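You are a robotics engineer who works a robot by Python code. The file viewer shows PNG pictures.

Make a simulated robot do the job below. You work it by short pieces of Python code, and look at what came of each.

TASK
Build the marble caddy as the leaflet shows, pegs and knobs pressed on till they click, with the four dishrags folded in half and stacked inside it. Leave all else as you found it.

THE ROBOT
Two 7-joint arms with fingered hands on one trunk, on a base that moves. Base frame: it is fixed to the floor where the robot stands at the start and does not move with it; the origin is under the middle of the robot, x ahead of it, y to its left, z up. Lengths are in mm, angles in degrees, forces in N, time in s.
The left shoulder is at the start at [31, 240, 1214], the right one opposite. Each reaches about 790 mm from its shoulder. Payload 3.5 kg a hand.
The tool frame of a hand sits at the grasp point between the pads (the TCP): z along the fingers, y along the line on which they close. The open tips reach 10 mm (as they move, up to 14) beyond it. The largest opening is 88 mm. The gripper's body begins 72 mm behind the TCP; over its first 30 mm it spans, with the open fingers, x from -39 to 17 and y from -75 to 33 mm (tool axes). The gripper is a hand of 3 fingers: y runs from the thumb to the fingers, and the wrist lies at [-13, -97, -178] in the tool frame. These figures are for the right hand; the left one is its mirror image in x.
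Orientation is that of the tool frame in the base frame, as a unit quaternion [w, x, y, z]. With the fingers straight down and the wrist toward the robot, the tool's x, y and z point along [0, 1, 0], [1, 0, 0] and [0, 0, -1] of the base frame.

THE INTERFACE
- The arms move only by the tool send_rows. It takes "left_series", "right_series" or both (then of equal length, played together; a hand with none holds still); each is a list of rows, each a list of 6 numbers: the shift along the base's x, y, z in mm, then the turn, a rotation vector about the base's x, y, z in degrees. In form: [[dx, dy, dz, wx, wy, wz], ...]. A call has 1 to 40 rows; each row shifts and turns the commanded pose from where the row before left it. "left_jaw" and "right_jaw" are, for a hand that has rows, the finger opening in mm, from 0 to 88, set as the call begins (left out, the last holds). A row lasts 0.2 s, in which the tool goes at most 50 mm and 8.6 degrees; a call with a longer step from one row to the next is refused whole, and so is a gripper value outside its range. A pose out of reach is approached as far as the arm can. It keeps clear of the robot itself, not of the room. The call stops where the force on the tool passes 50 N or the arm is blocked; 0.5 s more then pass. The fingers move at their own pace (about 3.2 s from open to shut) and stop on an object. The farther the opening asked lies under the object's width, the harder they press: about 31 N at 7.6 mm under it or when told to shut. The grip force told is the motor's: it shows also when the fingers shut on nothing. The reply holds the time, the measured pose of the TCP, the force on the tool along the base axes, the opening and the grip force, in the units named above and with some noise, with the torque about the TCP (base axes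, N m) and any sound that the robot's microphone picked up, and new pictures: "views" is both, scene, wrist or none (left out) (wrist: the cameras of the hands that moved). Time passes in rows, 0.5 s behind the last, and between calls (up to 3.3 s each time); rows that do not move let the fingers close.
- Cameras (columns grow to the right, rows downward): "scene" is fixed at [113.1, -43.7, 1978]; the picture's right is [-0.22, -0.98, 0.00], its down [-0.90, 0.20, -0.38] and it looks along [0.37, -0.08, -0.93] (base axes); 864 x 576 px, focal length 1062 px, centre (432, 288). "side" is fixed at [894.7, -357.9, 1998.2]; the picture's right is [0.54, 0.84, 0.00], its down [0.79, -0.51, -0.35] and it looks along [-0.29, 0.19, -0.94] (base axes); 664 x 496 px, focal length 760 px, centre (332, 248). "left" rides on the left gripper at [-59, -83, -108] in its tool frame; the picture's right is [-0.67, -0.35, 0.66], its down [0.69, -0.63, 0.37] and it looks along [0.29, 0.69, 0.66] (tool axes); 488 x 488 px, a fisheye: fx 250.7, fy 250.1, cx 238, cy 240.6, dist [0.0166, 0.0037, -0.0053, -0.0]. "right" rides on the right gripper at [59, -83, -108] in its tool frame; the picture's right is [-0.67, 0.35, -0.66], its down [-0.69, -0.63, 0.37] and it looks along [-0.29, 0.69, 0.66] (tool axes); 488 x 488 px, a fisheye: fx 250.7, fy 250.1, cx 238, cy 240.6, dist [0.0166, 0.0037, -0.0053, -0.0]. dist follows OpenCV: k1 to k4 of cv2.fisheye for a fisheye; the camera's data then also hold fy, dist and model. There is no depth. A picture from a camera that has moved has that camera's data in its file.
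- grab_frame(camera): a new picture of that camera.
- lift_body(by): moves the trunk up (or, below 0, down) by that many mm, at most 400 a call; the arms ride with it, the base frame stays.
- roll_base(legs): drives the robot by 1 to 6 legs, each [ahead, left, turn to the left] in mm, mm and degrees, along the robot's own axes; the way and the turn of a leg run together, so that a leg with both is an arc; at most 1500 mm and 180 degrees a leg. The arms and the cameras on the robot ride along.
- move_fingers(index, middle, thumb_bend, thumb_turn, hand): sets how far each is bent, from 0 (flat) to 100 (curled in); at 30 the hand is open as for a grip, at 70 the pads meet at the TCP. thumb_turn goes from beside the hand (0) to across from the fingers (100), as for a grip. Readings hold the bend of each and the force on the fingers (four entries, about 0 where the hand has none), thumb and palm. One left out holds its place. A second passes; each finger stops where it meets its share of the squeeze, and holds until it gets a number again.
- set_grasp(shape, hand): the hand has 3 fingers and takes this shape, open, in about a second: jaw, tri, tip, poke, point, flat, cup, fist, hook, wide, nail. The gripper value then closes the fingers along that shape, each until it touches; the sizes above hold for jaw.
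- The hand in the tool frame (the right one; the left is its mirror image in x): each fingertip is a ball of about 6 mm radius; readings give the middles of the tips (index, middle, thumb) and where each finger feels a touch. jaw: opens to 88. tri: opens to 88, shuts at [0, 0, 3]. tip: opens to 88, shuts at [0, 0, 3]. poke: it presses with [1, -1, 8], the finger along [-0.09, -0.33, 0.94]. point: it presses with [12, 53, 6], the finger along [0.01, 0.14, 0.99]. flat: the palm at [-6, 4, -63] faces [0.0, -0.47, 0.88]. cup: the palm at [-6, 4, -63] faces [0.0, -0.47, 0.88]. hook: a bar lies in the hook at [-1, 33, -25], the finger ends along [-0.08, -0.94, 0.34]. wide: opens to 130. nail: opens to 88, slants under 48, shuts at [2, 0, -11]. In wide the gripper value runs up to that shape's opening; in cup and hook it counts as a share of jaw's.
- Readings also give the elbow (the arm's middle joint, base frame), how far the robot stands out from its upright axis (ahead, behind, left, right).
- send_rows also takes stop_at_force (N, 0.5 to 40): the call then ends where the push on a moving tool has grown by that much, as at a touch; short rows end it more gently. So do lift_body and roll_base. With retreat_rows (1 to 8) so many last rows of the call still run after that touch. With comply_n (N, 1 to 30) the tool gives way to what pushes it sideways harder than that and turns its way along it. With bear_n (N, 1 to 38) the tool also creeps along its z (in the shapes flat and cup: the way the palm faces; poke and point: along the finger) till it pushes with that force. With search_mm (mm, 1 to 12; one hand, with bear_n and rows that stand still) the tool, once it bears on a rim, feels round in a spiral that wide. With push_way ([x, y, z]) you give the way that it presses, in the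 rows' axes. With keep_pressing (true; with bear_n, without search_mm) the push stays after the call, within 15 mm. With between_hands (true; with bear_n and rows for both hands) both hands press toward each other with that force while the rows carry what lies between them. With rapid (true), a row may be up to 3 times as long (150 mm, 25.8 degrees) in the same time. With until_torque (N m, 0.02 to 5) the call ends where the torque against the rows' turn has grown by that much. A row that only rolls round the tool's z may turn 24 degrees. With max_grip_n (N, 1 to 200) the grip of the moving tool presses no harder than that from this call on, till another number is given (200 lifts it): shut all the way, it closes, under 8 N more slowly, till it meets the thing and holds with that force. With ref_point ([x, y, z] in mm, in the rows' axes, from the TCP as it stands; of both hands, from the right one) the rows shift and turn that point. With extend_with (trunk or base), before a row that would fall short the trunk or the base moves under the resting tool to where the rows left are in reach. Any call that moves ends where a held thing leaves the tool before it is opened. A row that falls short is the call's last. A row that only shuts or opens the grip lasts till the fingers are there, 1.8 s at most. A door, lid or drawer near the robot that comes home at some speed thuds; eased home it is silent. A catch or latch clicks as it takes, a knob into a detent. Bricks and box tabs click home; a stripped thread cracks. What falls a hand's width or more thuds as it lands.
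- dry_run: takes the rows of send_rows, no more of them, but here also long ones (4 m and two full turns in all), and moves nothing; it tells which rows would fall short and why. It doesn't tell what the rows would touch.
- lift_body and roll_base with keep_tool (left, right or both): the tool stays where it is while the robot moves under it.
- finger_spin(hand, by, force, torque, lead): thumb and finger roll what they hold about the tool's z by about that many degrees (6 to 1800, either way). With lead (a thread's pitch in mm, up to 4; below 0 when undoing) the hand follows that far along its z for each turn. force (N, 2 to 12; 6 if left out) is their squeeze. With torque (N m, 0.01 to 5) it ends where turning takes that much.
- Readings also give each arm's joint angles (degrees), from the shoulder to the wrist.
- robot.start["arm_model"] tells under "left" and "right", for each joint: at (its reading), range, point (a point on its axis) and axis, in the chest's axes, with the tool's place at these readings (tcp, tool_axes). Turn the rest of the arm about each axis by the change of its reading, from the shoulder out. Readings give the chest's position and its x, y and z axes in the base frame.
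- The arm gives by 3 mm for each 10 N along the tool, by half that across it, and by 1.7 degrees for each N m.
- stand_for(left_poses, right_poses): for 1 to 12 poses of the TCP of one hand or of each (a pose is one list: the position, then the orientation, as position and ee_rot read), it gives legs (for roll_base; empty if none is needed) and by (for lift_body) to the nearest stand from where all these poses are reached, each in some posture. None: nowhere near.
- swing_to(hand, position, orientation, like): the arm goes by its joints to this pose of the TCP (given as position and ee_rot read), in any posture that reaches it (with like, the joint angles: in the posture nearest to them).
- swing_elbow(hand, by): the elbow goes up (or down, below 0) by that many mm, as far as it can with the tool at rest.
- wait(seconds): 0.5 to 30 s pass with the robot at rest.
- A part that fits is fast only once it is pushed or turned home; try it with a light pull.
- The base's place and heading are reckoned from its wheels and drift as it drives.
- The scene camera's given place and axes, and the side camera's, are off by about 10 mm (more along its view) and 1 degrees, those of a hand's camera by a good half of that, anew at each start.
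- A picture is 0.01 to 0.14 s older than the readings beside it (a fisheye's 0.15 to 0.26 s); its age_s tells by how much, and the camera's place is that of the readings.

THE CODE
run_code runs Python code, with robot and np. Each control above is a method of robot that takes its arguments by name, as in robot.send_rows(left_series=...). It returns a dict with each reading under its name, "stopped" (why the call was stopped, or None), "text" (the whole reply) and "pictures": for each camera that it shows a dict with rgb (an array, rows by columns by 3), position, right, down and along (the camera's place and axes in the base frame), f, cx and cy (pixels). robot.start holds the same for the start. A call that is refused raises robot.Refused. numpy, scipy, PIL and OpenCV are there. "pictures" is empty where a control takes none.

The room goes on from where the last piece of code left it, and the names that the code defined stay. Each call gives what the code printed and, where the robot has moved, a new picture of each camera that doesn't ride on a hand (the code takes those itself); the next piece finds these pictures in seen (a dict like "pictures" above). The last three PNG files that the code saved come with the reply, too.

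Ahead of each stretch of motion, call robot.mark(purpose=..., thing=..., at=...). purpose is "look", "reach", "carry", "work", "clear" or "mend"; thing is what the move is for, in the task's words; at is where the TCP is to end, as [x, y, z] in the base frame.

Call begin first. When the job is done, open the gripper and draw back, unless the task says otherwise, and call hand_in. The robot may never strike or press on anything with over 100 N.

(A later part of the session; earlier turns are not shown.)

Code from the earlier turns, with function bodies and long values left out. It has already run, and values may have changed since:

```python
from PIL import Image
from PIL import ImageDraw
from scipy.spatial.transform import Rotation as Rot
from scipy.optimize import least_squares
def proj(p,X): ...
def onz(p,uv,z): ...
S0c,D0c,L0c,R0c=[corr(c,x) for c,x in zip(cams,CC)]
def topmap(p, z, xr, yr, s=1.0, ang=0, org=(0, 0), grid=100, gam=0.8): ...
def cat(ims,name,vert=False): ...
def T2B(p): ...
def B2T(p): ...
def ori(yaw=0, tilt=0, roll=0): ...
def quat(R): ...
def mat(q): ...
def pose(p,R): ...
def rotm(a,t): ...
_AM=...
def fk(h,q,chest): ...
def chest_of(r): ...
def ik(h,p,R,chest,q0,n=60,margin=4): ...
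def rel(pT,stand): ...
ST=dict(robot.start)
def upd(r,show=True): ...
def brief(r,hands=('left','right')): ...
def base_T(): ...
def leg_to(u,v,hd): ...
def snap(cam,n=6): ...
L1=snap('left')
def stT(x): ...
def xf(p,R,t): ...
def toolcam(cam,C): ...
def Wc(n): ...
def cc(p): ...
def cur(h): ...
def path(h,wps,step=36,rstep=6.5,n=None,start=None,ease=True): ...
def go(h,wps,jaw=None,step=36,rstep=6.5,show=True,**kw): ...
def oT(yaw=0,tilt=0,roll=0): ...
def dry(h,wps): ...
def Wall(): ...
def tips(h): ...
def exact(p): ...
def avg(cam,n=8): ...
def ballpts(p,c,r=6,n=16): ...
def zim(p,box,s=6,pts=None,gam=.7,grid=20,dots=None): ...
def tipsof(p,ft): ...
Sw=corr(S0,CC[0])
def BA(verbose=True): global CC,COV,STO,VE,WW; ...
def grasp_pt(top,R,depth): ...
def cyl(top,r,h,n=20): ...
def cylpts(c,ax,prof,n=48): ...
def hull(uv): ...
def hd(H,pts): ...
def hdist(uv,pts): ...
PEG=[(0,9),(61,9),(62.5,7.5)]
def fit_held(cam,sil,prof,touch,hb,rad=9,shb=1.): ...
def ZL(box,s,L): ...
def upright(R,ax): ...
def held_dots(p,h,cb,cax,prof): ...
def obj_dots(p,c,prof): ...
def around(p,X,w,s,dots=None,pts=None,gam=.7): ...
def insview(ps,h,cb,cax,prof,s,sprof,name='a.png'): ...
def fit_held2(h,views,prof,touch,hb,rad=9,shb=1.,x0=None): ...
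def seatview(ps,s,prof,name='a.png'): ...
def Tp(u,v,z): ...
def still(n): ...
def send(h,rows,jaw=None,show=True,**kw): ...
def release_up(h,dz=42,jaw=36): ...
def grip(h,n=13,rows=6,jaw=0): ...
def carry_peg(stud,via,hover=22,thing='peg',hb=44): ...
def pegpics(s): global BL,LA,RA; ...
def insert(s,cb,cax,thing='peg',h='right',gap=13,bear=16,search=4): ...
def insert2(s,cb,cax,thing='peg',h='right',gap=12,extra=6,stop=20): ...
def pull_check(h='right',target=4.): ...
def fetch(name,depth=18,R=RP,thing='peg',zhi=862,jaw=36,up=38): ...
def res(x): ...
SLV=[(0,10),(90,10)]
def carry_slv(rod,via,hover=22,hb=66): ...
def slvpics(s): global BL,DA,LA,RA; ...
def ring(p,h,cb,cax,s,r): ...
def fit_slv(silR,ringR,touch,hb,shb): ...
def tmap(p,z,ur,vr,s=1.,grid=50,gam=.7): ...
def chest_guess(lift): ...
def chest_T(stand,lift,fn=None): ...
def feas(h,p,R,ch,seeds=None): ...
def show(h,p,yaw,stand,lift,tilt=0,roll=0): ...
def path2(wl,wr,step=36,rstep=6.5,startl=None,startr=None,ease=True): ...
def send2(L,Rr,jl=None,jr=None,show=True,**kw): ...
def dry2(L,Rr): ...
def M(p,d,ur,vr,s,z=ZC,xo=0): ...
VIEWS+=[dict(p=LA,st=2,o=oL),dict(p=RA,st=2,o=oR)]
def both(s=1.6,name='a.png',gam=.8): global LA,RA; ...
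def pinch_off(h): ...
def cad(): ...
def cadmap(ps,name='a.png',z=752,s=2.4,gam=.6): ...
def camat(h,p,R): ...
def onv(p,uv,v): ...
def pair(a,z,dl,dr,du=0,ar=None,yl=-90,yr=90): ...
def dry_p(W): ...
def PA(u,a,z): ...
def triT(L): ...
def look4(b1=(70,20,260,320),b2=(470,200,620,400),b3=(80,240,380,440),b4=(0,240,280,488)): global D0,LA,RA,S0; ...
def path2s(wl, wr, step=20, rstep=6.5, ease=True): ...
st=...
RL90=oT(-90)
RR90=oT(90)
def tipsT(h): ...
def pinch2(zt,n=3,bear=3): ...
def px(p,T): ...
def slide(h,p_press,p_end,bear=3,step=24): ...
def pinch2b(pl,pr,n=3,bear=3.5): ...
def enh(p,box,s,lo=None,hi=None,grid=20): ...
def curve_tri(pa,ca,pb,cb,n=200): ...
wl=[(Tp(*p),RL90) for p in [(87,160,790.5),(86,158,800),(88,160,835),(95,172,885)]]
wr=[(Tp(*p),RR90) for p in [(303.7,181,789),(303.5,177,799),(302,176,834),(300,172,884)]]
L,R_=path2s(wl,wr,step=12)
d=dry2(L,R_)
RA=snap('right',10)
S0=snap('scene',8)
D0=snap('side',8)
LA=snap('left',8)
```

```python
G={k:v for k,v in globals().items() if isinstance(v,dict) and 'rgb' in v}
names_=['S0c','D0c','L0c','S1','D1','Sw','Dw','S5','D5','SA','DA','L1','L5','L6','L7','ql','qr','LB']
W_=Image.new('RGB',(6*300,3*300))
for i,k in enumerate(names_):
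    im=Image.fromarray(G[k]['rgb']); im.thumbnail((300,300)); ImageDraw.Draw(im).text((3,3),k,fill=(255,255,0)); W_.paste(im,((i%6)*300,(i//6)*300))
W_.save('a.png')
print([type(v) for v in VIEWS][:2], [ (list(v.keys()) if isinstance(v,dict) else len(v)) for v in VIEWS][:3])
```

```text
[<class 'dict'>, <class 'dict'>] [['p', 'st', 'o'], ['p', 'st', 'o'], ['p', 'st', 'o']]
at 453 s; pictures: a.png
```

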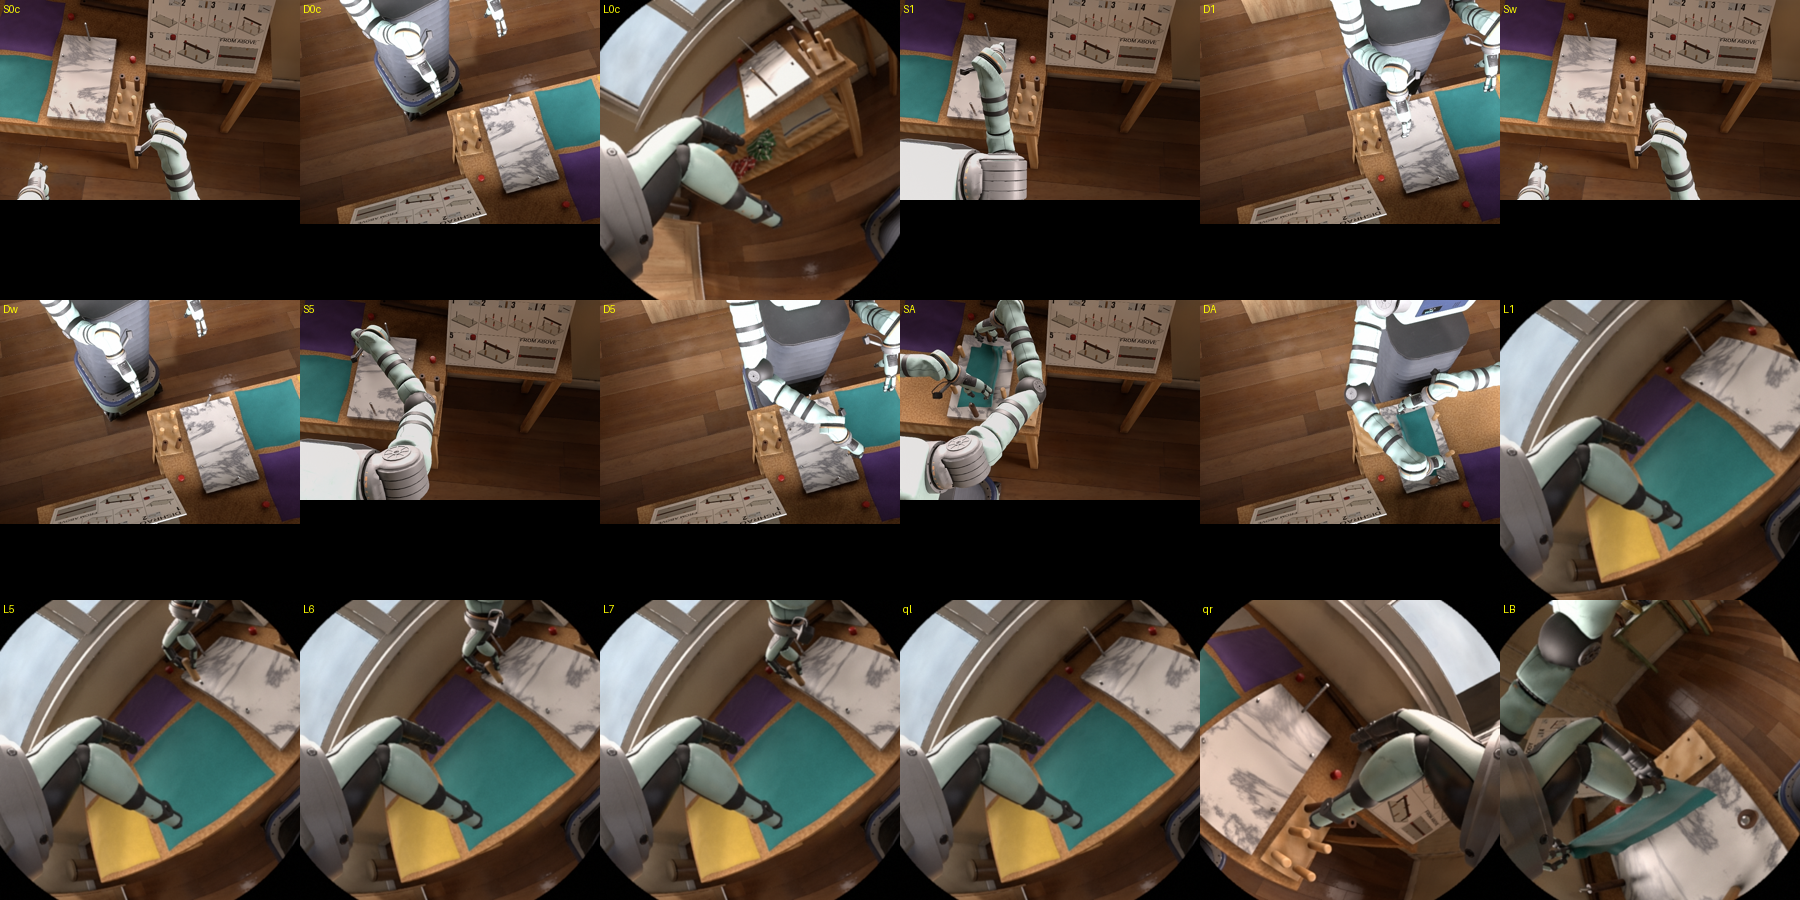

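```python
cat([tmap(L1,731,(-20,600),(280,920),1.3),tmap(S0c,731,(-20,600),(280,920),1.3)],'a.png')
```

```text
Traceback (most recent call last):
  File "code198", line 1, in <module>
    cat([tmap(L1,731,(-20,600),(280,920),1.3),tmap(S0c,731,(-20,600),(280,920),1.3)],'a.png')
                                              ~~~~^^^^^^^^^^^^^^^^^^^^^^^^^^^^^^^^^
  File "code53", line 4, in tmap
    def tmap(p,z,ur,vr,s=1.,grid=50,gam=.7): return topmap(cc(p),z,ur,vr,s,TA,TO[:2],grid,gam)
                                                           ~~^^^
  File "code11", line 64, in cc
    q=corr(p,CC[CAMI[p['cam']]])
                     ~^^^^^^^
KeyError: 'cam'
at 453 s; pictures: none, as the robot has not moved
```

```python
cat([tmap(L1,731,(-20,600),(280,920),1.5)],'a.png')
```

```text
at 453 s; pictures: a.png
```

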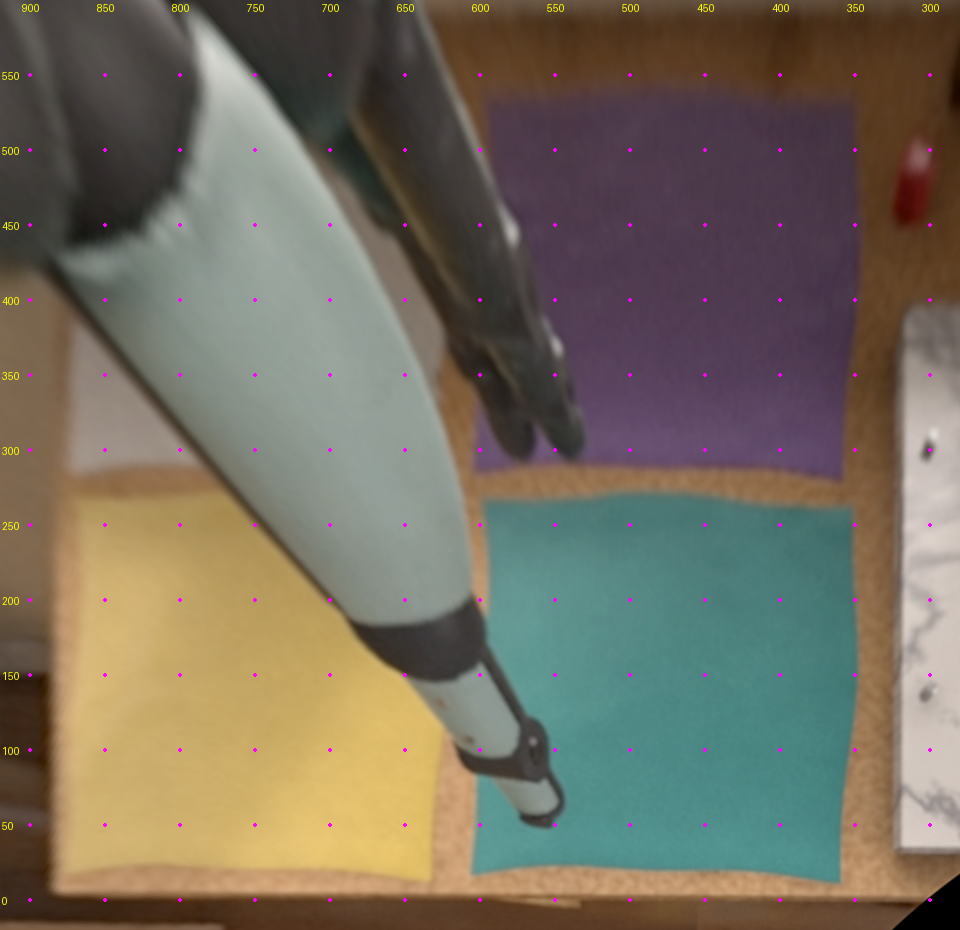

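```python
cat([enh(RA,(0,150,170,330),5,70,215),enh(S0,(255,150,315,320),5.3,70,210),enh(D0,(410,245,470,330),10.5,100,255)],'a.png')
```

```text
at 453 s; pictures: a.png
```

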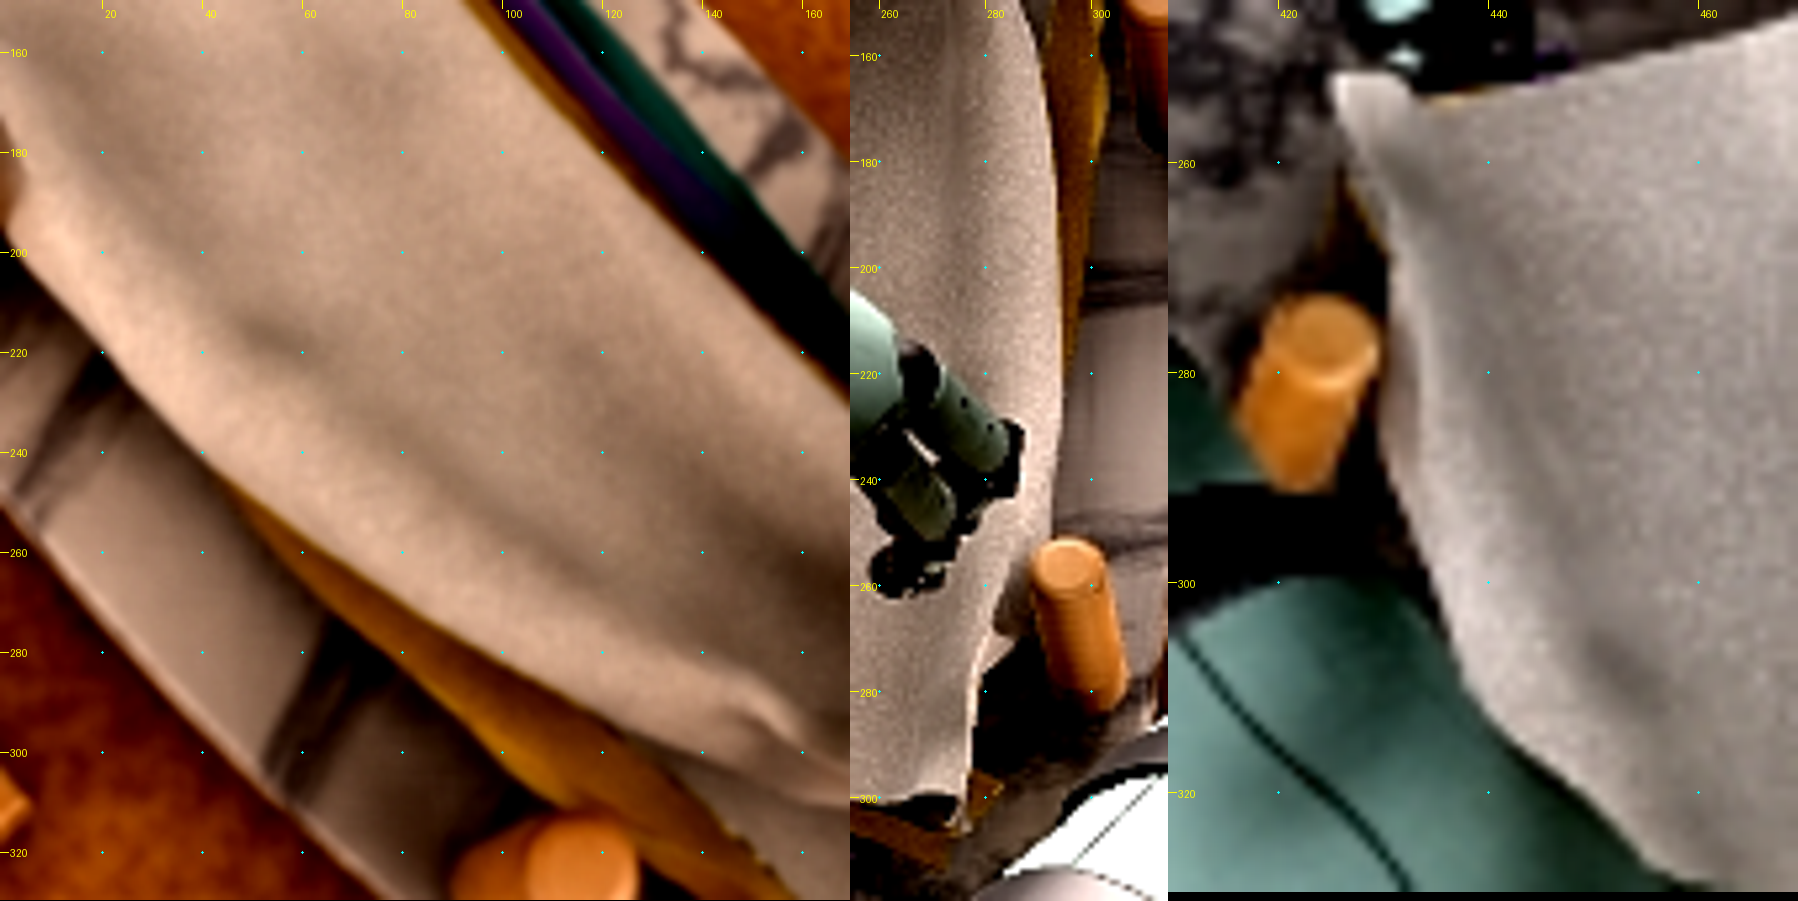

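```python
print([(v['p']['cam'],v['st']) for v in VIEWS])
ims=[tmap(p,741,(440,600),(-110,340),2.6,grid=25,gam=.5) for p in (RA,LA,S0,Sw)]
cat(ims,'a.png',True)
```

```text
[('scene', 0), ('side', 0), ('left', 0), ('right', 0), ('right', 1), ('left', 1), ('right', 1), ('right', 1), ('right', 1), ('left', 2), ('right', 2)]
at 453 s; pictures: a.png
```

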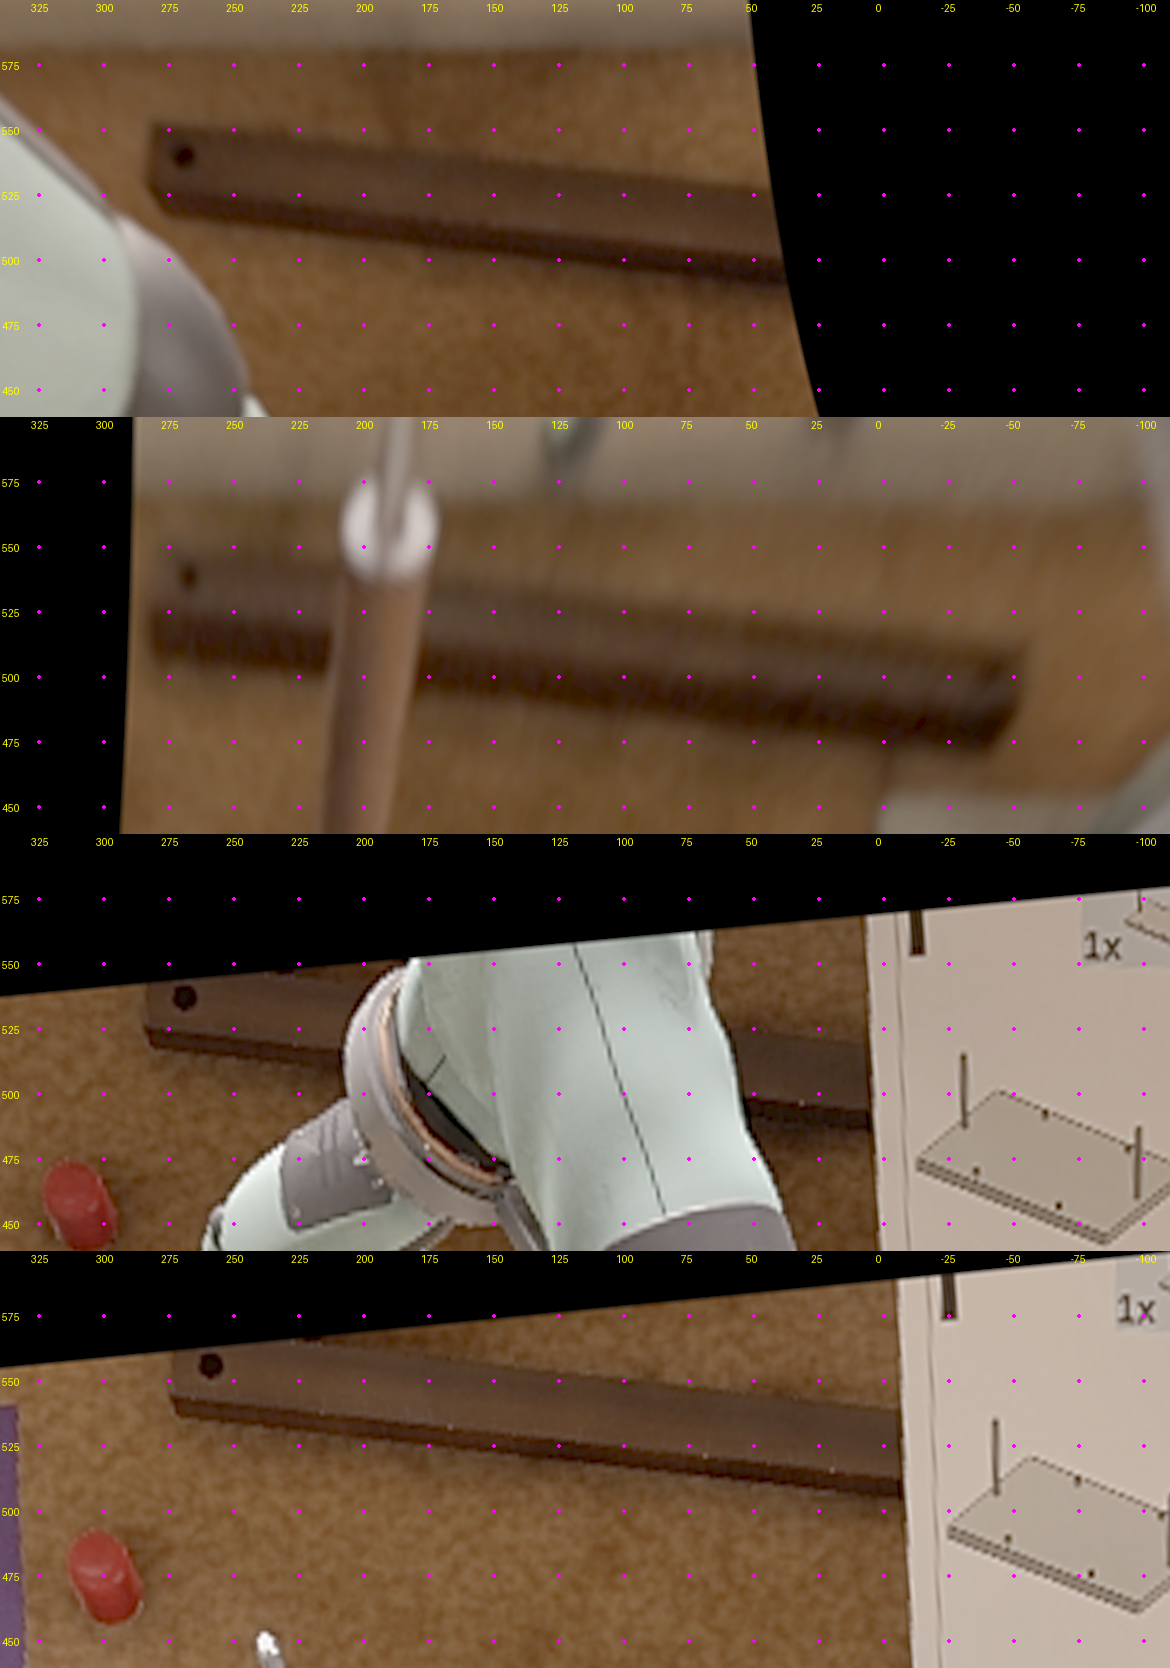

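```python
print(st, B2T(Wc('kL')), B2T(Wc('kR')))
print(robot.stand_for(right_poses=[list(Tp(521.8,114.5,739))+list(np.roll(Rot.from_matrix(oT(-6.2)).as_quat(),1))]).get('text'))
```

```text
(-285.5, 383.4, 0.1) [458.84 310.06 747.54] [288.66  44.04 748.39]
legs: [[150.0, 0.0, 0.0]]
by: -100.0
at 453 s; pictures: scene, side
```

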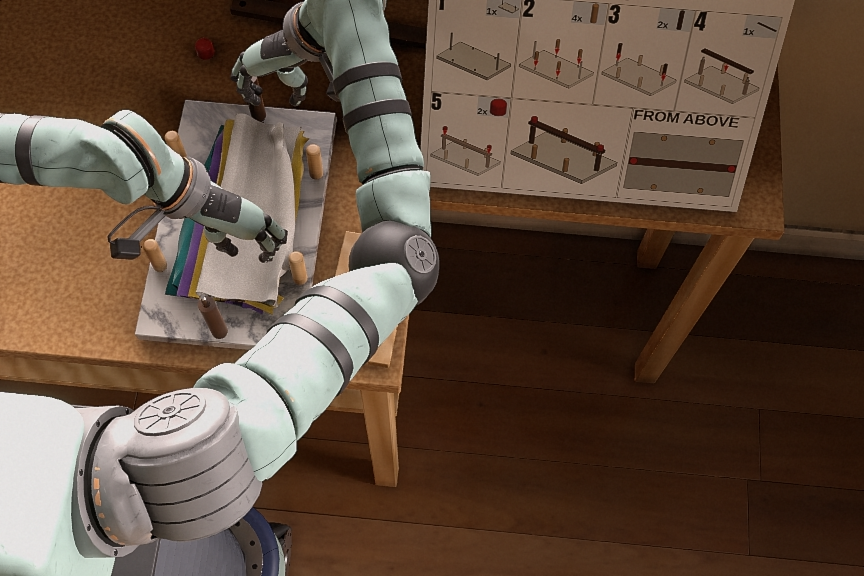

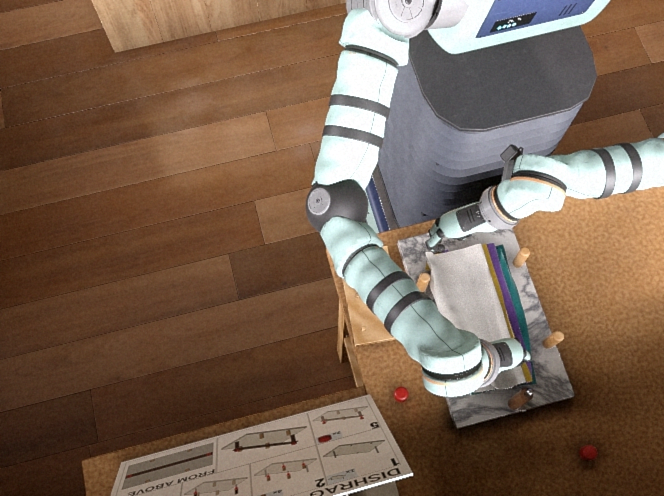

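```python
for lift in (-200,-230,-250,-270):
    print('lift',lift)
    print('  bar   ',show('right',(521.8,114.5,739),-6.2,st,lift))
    print('  bar up',show('right',(521.8,114.5,800),-6.2,st,lift))
    print('  mid   ',show('right',(420,200,890),40,st,lift))
    print('  place ',show('right',(197,219,850),89.6,st,lift))
    print('  kL    ',show('left',(459,310,741),-20,st,lift))
    print('  near  ',show('left',(42,219.5,865),-70,st,lift))
    print('  kR    ',show('right',(289,44,741),0,st,lift))
    print('  far   ',show('right',(352.7,218,865),0,st,lift))
print({k:v for k,v in ST.items() if 'chest' in k or 'trunk' in k or 'stands' in k or 'base' in k})
```

```text
lift -200
  bar    r e=0 q=[78, 22, 6, 38, 29, -74, 29] elb=[137, 114, 897]
  bar up r e=0 q=[81, 22, 9, 44, 32, -85, 32] elb=[144, 114, 914]
  mid    r e=0 q=[80, 48, -28, 76, 99, -95, 23] elb=[121, 7, 952]
  place  r e=0 q=[52, 41, -4, 117, 136, -133, 19] elb=[45, -12, 833]
  kL     l e=0 q=[93, 1, -36, 28, 49, -65, 39] elb=[133, 513, 936]
  near   l e=0 q=[60, -18, -41, 119, 91, -159, 82] elb=[14, 469, 801]
  kR     r e=0 q=[30, 56, -5, 113, 69, -92, 58] elb=[-56, -91, 839]
  far    r e=0 q=[72, 48, -32, 105, 83, -118, 91] elb=[104, -5, 919]
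lift -230
  bar    r e=0 q=[79, 36, -20, 55, 54, -83, 46] elb=[147, 56, 867]
  bar up r e=0 q=[84, 40, -22, 57, 61, -90, 50] elb=[155, 48, 899]
  mid    r e=0 q=[86, 53, -29, 82, 104, -99, 29] elb=[137, -8, 936]
  place  r e=0 q=[59, 47, -3, 121, 141, -130, 24] elb=[73, -30, 826]
  kL     l e=0 q=[93, 8, -37, 48, 53, -80, 51] elb=[160, 545, 886]
  near   l e=0 q=[79, -12, -42, 121, 106, -160, 100] elb=[86, 473, 812]
  kR     r e=0 q=[32, 65, -2, 119, 75, -93, 64] elb=[-43, -115, 841]
  far    r e=0 q=[82, 55, -34, 110, 92, -121, 98] elb=[126, -20, 921]
lift -250
  bar    r e=0 q=[81, 40, -21, 63, 59, -89, 52] elb=[155, 39, 846]
  bar up r e=0 q=[87, 44, -23, 64, 66, -96, 55] elb=[165, 34, 881]
  mid    r e=0 q=[91, 57, -30, 85, 107, -101, 32] elb=[148, -16, 928]
  place  r e=0 q=[71, 76, -23, 124, 139, -92, 2] elb=[62, -102, 924]
  kL     l e=0 q=[95, 12, -38, 56, 56, -87, 56] elb=[177, 558, 863]
  near   l e=0 q=[90, -9, -42, 121, 112, -159, 108] elb=[121, 469, 822]
  kR     r e=0 q=[32, 71, 1, 123, 80, -92, 68] elb=[-35, -129, 847]
  far    r e=0 q=[89, 60, -36, 113, 98, -122, 102] elb=[139, -28, 922]
lift -270
  bar    r e=0 q=[83, 44, -21, 69, 63, -94, 56] elb=[165, 25, 829]
  bar up r e=0 q=[90, 48, -24, 69, 71, -101, 60] elb=[176, 20, 867]
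  mid    r e=0 q=[96, 61, -30, 88, 111, -103, 36] elb=[159, -23, 920]
  place  r e=0 q=[78, 82, -24, 126, 143, -90, 2] elb=[69, -109, 929]
  kL     l e=0 q=[98, 15, -39, 63, 60, -93, 61] elb=[194, 568, 844]
  near   l e=0 q=[100, -7, -41, 121, 117, -158, 113] elb=[150, 464, 834]
  kR     r e=0 q=[32, 78, 5, 126, 84, -91, 71] elb=[-29, -141, 857]
  far    r e=0 q=[96, 64, -38, 115, 103, -124, 105] elb=[152, -34, 923]
{'trunk travel left (down, up)': [-191.0, 263.0], 'stands out': [660.0, 260.0, 300.0, 460.0], 'chest position': [367.6, 342.3, 1112.8], 'chest axes': [[0.9342, -0.3045, -0.1859], [0.3102, 0.9507, 0.0014], [0.1763, -0.0589, 0.9826]]}
at 453 s; pictures: none, as the robot has not moved
```

```python
print(dry('right',[(Tp(380,150,900),oT(45)),(Tp(500,120,860),oT(-6.2)),(Tp(521.8,114.5,739),oT(-6.2))]))
print(dry('left',[(Tp(200,330,900),oT(-60)),(Tp(430,320,850),oT(-20)),(Tp(459,310,741),oT(-20))]))
print(_AM['left']['rng'],_AM['right']['rng'])
```

```text
right hand would fall short: row 2, 3 (row 2: the arm is stretched; short by 19.0 mm and 7.0 degrees; the last pose is in reach with the trunk moved by -150.0 mm; with extend_with the robot looks for a place from which the rows are in reach)
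right fingertips at the last pose, as now bent (base frame): [[1049.0, -160.0, 736.0], [1043.0, -172.0, 736.0], [1005.0, -145.0, 737.0]]
left hand would fall short: row 2, 3 (row 2: the arm is stretched; short by 19.0 mm and 3.0 degrees; the last pose is in reach with the trunk moved by -100.0 mm; with extend_with the robot looks for a place from which the rows are in reach)
left fingertips at the last pose, as now bent (base frame): [[1039.0, 35.0, 736.0], [1047.0, 47.0, 737.0], [1014.0, 62.0, 737.0]]
[[ -66.  170.]
 [ -23.  147.]
 [-147.  147.]
 [   2.  144.]
 [-164.  164.]
 [-164.  164.]
 [-172.  172.]] [[ -66.  170.]
 [ -23.  147.]
 [-147.  147.]
 [   2.  144.]
 [-164.  164.]
 [-164.  164.]
 [-172.  172.]]
at 453 s; pictures: scene, side
```

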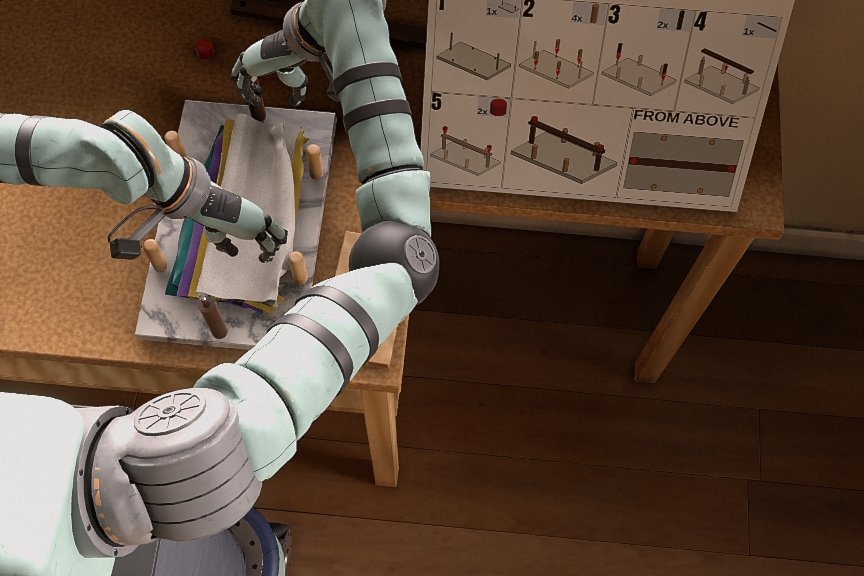

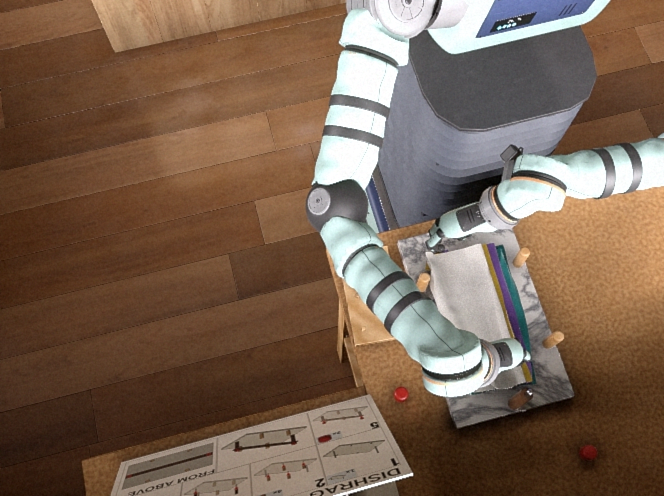

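```python
wl=[(Tp(170,270,900),oT(-72)),(Tp(335,365,880),oT(-42))]
wr=[(Tp(335,145,898),oT(58)),(Tp(415,122,880),oT(8))]
L,R_=path2s(wl,wr,step=36)
print(len(L)); d=dry2(L,R_); print(d)
if 'every row' in d[0]:
    robot.mark(purpose='reach',thing='dark bar (right hand) and red knob (left hand)',at=Tp(415,122,880).round().tolist())
    r=send2(L,R_,42,44)
    if not r['stopped']:
        r=upd(robot.lift_body(by=-150,keep_tool='both'),False); brief(r)
        print(B2T(ST['left_elbow']).round(),B2T(ST['right_elbow']).round(),ST['left_joint angles'],ST['right_joint angles'],ST['trunk travel left (down, up)'],B2T(ST['chest position']).round())
    RA=snap('right',6); LA=snap('left',6)
    cat([zim(LA,(0,0,488,488),1.7,grid=50),zim(RA,(0,0,488,488),1.7,grid=50)],'a.png')
```

```text
15
['every row is in reach', 'left fingertips at the last pose, as now bent (base frame): [[932.0, 123.0, 875.0], [944.0, 131.0, 876.0], [918.0, 157.0, 876.0]]']
t 456.2 stopped: None ["left joints allow a turn about the tool's z of: [50.0, -100.0]", "right joints allow a turn about the tool's z of: [80.0, -50.0]"]
  left pos [927.9, 142.2, 879.2] T [335.5 365.8 879.2] F [-0.5, 0.8, -2.1] M [-0.35, 0.03, 0.0] gap 40.5 grip 0.1
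  right pos [927.3, -113.8, 880.1] T [415.3 122.5 880.1] F [-0.2, 0.2, 0.5] M [-0.14, 0.1, -0.34] gap 43.5 grip 0.0
  elbows [  90.  666. 1061.] [  47.    9. 1012.] q [84.0, 30.5, -64.2, 73.2, 83.7, -65.5, 36.5] [65.6, 42.2, -30.6, 65.7, 70.6, -79.0, 37.9]
t 459.1 stopped: None []
  left pos [926.9, 142.3, 880.5] T [334.5 365.5 880.5] F [-0.9, 0.2, -1.2] M [-0.1, -0.13, -0.06] gap 40.5 grip 0.0
  right pos [926.7, -113.8, 881.5] T [414.8 122.3 881.5] F [-0.3, 0.1, -0.5] M [-0.11, 0.02, -0.18] gap 43.5 grip 0.1
[164. 693. 972.] [116. -33. 901.] [113.8, 45.3, -56.8, 93.2, 103.4, -91.0, 58.4] [88.5, 59.8, -22.5, 88.1, 96.2, -113.4, 62.3] [-41.0, 413.0] [-183.  381.  936.]
at 459 s; pictures: scene, side, a.png
```

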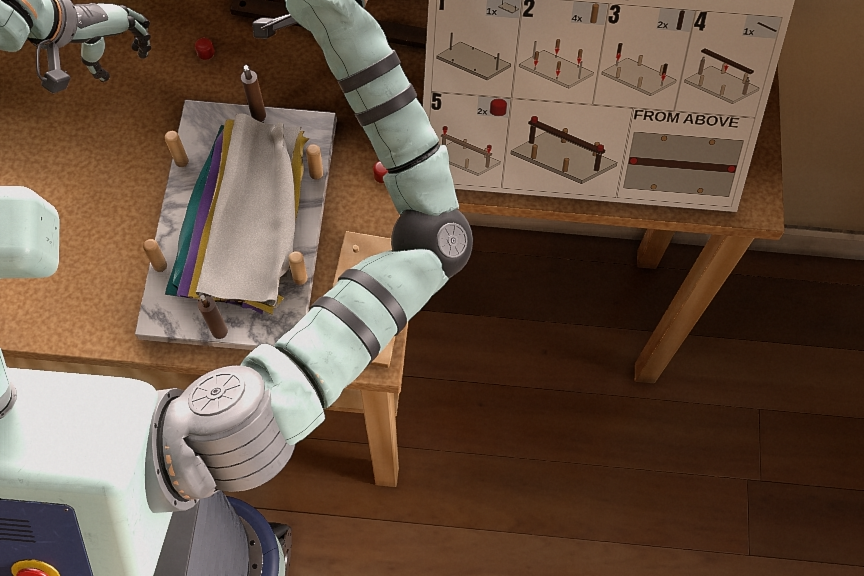

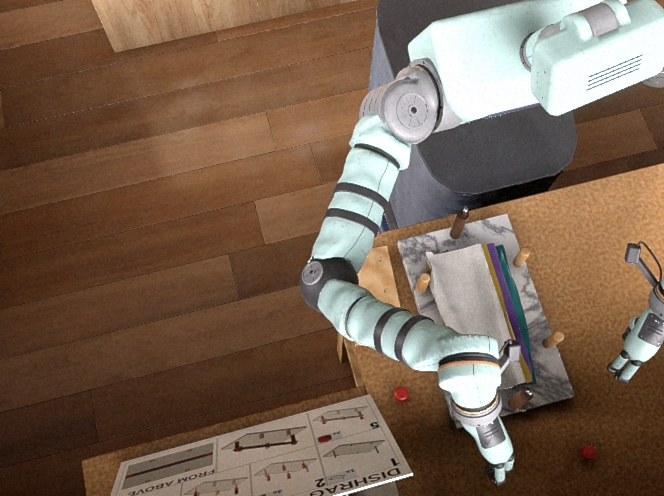

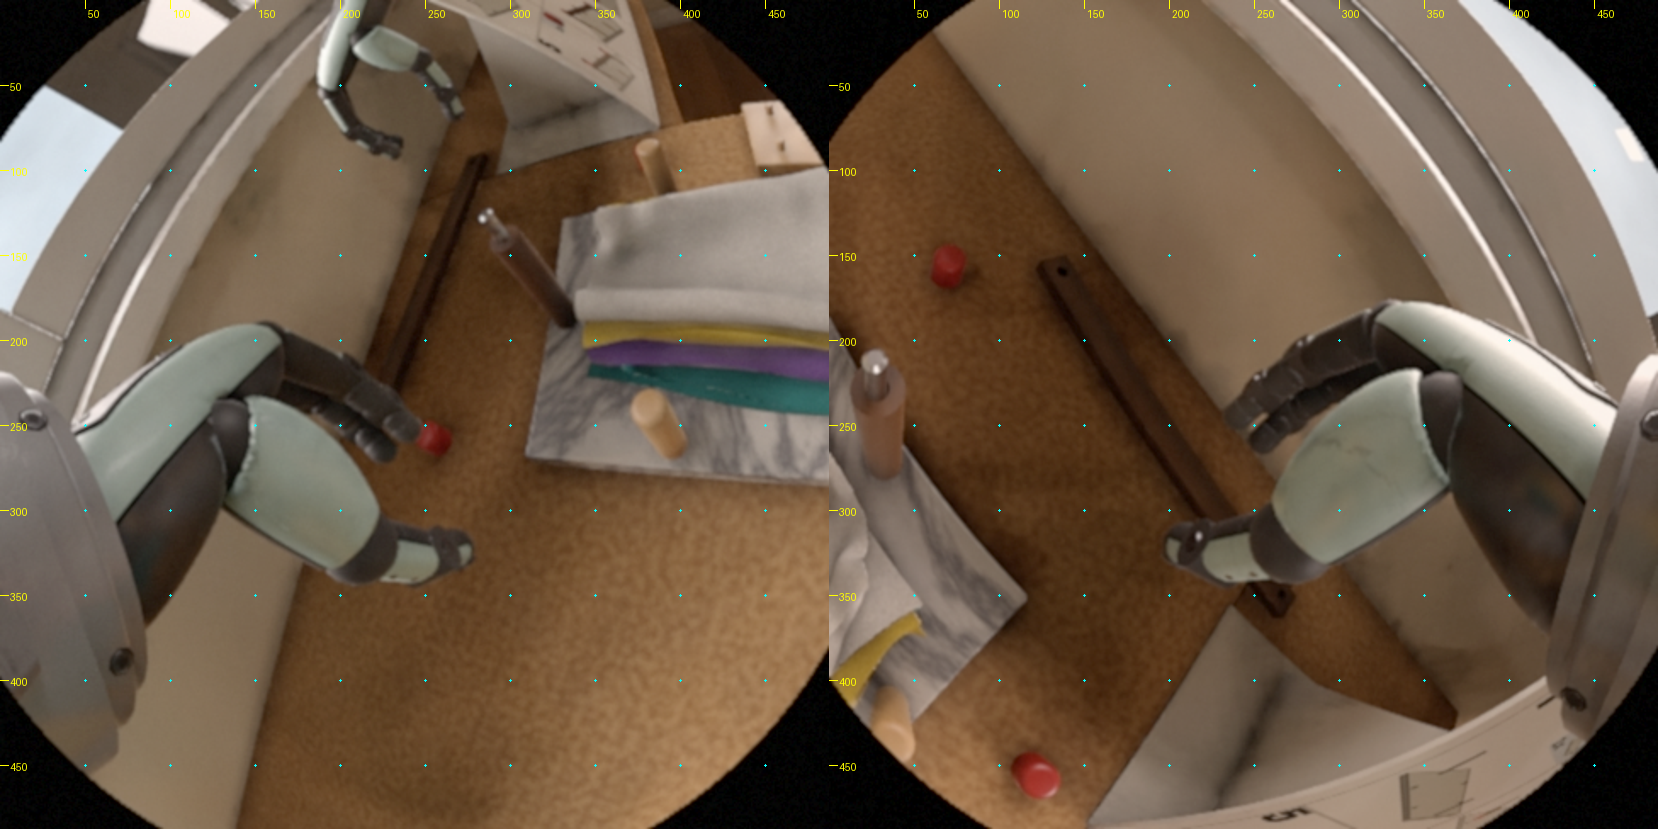

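```python
S0=snap('scene',6); D0=snap('side',6)
RB0,LB0=RA,LA
rodF=(352.7,217.8,860); rodN=(42,219.5,860)
kL=B2T(Wc('kL')); kR=B2T(Wc('kR'))
pts_=[rodF,kL,kR,(538.5,269,741),(505,-40,741)]
def dots_(p,P): return [px(p,T) for T in P]
cat([zim(RA,(110,135,170,195),9,gam=.5,grid=10,dots=dots_(RA,pts_)),zim(RA,(235,325,295,385),9,gam=.5,grid=10,dots=dots_(RA,pts_)),zim(RA,(0,195,60,255),9,gam=.6,grid=10,dots=dots_(RA,pts_))],'a.png')
cat([zim(RA,(45,135,95,185),8,gam=.6,grid=10,dots=dots_(RA,pts_)),zim(LA,(230,235,280,285),8,gam=.6,grid=10,dots=dots_(LA,pts_)),zim(LA,(260,80,320,150),5.7,gam=.6,grid=10,dots=dots_(LA,pts_)),zim(RA,(95,430,145,480),8,gam=.6,grid=10,dots=dots_(RA,pts_))],'b.png')
cat([zim(S0,(185,25,235,75),8,gam=.6,grid=10,dots=dots_(S0,pts_)),zim(S0,(225,0,275,50),8,gam=.5,grid=10,dots=dots_(S0,pts_)),zim(S0,(225,50,275,100),8,gam=.6,grid=10,dots=dots_(S0,pts_)),zim(D0,(570,435,610,475),10,gam=.6,grid=10,dots=dots_(D0,pts_))],'c.png')
```

```text
at 459 s; pictures: a.png, b.png, c.png
```

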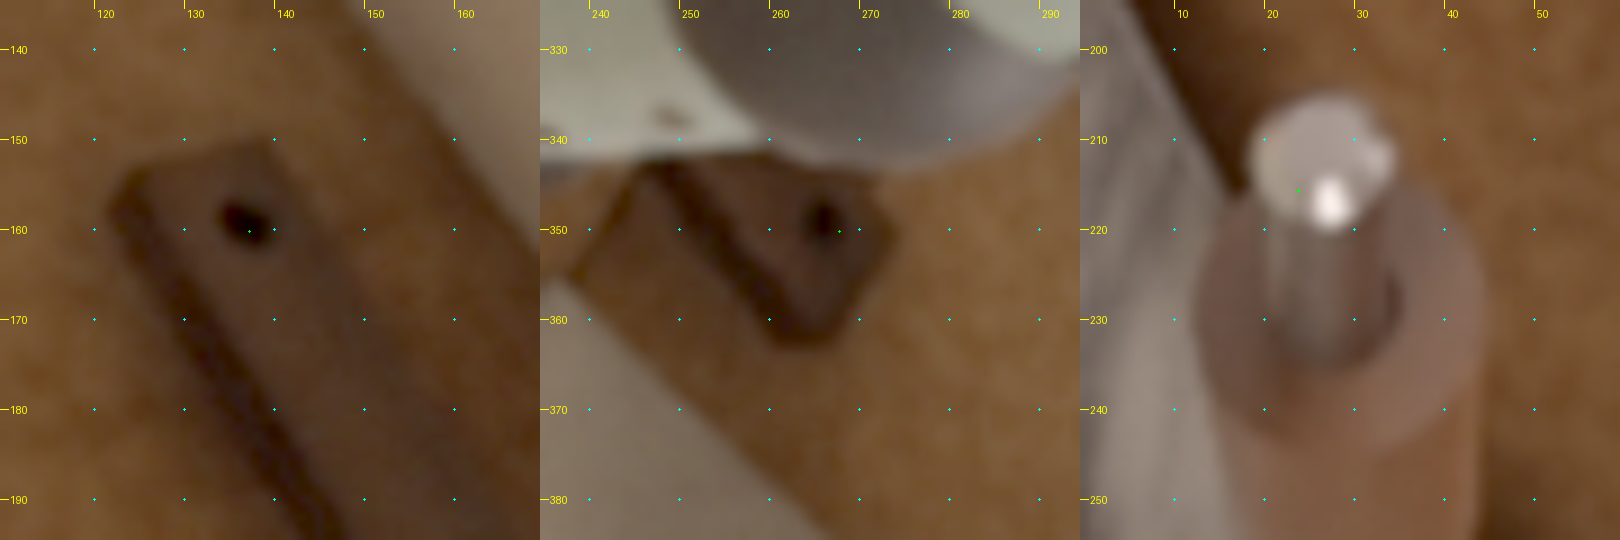

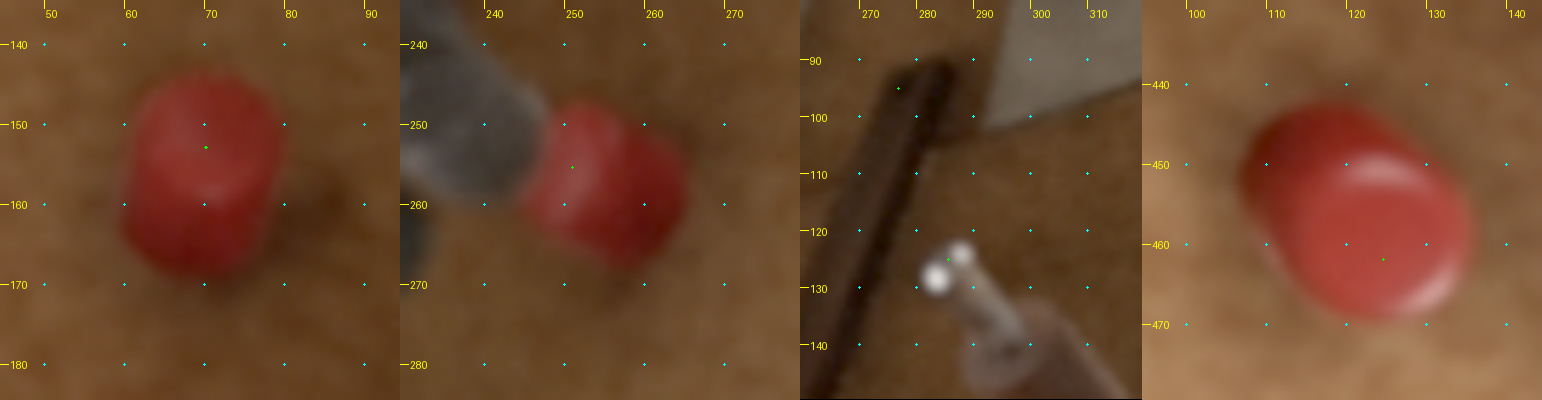

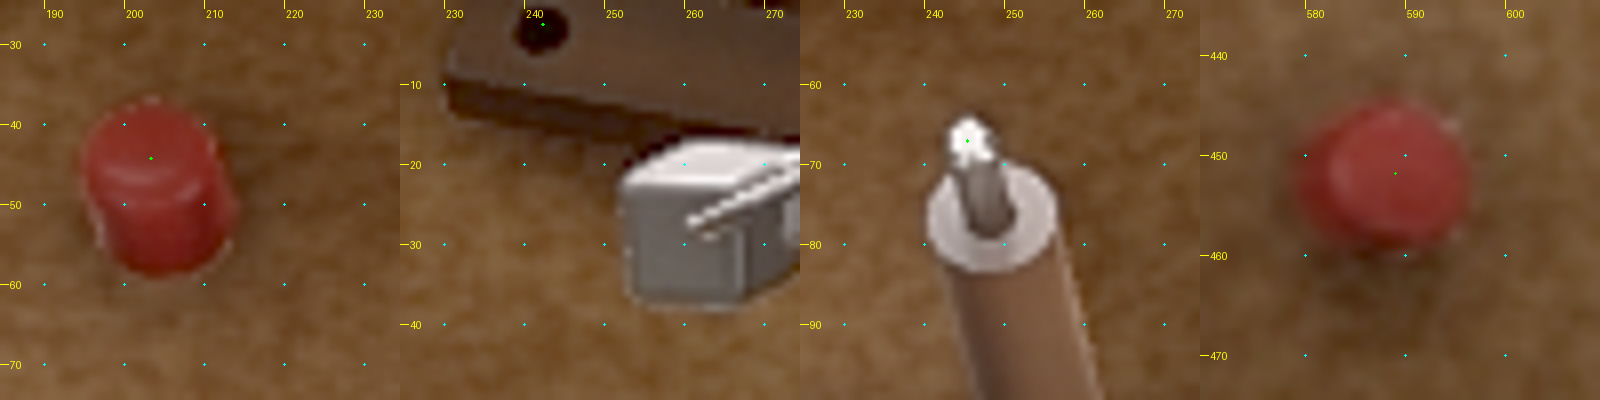

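```python
for z in (738,739,740,741,742):
    a=B2T(onz(cc(RA),(136.7,159.5),z)); b=B2T(onz(cc(RA),(266,348.7),z)); s_=B2T(onz(cc(S0),(242,3.2),z))
    print(z,a.round(1),b.round(1),'len',np.linalg.norm(a-b).round(1),'scene',s_.round(1))
print('corners top',[B2T(onz(cc(RA),uv,739)).round(1).tolist() for uv in [(125.3,153.3),(138.5,150),(274,350.5),(266,362.5)]])
print('corners bottom',[B2T(onz(cc(RA),uv,729)).round(1).tolist() for uv in [(121.5,157.5),(260.5,363)]])
print('scene top near-left',B2T(onz(cc(S0),(230.3,8.7),739)).round(1),'bottom',B2T(onz(cc(S0),(230.8,13.5),729)).round(1))
print(PEG,SLV)
```

```text
738 [541.1 271.6 738. ] [506.8 -38.4 738. ] len 311.9 scene [539.6 270.1 738. ]
739 [540.3 271.2 739. ] [506.  -37.6 739. ] len 310.6 scene [538.9 269.9 739. ]
740 [539.4 270.7 740. ] [505.3 -36.7 740. ] len 309.3 scene [538.1 269.6 740. ]
741 [538.5 270.3 741. ] [504.5 -35.9 741. ] len 308.1 scene [537.4 269.3 741. ]
742 [537.6 269.8 742. ] [503.8 -35.1 742. ] len 306.8 scene [536.7 269.1 742. ]
corners top [[530.9, 286.0, 739.0], [553.0, 283.5, 739.0], [514.3, -52.6, 739.0], [489.6, -48.7, 739.0]]
corners bottom [[529.8, 287.2, 729.0], [489.0, -48.5, 729.0]]
scene top near-left [527.9 284.9 739. ] bottom [527.2 285.7 729. ]
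[(0, 9), (61, 9), (62.5, 7.5)] [(0, 10), (90, 10)]
at 459 s; pictures: none, as the robot has not moved
```

```python
import cv2
def redsil(p,c,half=22,up=4,thr=None,dbg=None):
    x0,y0=int(max(0,c[0]-half)),int(max(0,c[1]-half)); a=p['rgb'][y0:y0+2*half,x0:x0+2*half].astype(np.float32)
    a=cv2.resize(a,None,fx=up,fy=up,interpolation=cv2.INTER_CUBIC)
    rho=(a[...,0]-a[...,1]-(a[...,1]-a[...,2]))/(a[...,0]+8)
    rho=cv2.GaussianBlur(rho,(0,0),up*.4)
    hi=np.percentile(rho,97); lo=np.percentile(rho,30); t=(hi+lo)/2 if thr is None else thr
    m=(rho>t).astype(np.uint8); cs,_=cv2.findContours(m,cv2.RETR_EXTERNAL,cv2.CHAIN_APPROX_NONE); cnt=max(cs,key=cv2.contourArea)[:,0,:].astype(float)
    return (cnt+.5)/up-.5+[x0,y0]
def kprof(r,h,f=2.): return [(0,r),(h-f,r),(h-.3*f,r-.3*f),(h,r-f)]
def fit_knob(views,c0,fix=None):
    def res(x):
        r,h=(x[2],x[3]) if fix is None else fix
        P=cylpts(Tp(x[0],x[1],729),np.array([0,0,1.]),kprof(r,h))
        return np.concatenate([hdist(proj(cc(p),P),s[::6]) for p,s in views])
    s=least_squares(res,[c0[0],c0[1],11,19],loss='soft_l1',f_scale=.5); return s.x.round(2),np.median(np.abs(s.fun)).round(2)
vs={n:(p,redsil(p,px(p,kL-[0,0,9]))) for n,p in (('R',RA),('L',LA),('S',S0),('D',D0))}
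for n,v in vs.items(): print(n,fit_knob([v],kL))
print('all',fit_knob(list(vs.values()),kL))
vR=(RA,redsil(RA,px(RA,kR-[0,0,9]),26)); print('kR',fit_knob([vR],kR))
cat([zim(p,(int(s[:,0].mean())-22,int(s[:,1].mean())-22,int(s[:,0].mean())+22,int(s[:,1].mean())+22),7,gam=.6,grid=10,dots=s[::5]) for p,s in list(vs.values())+[vR]],'a.png')
```

```text
R (array([460.87, 311.12,  11.49,  20.14]), np.float64(0.33))
L (array([460.13, 309.87,  12.23,  15.99]), np.float64(0.27))
S (array([459.38, 310.43,  11.91,  18.5 ]), np.float64(0.17))
D (array([459.05, 310.74,  11.68,  19.81]), np.float64(0.17))
all (array([459.48, 310.37,  11.66,  20.06]), np.float64(0.34))
kR (array([290.67,  45.3 ,  11.79,  17.73]), np.float64(0.19))
at 459 s; pictures: a.png
```

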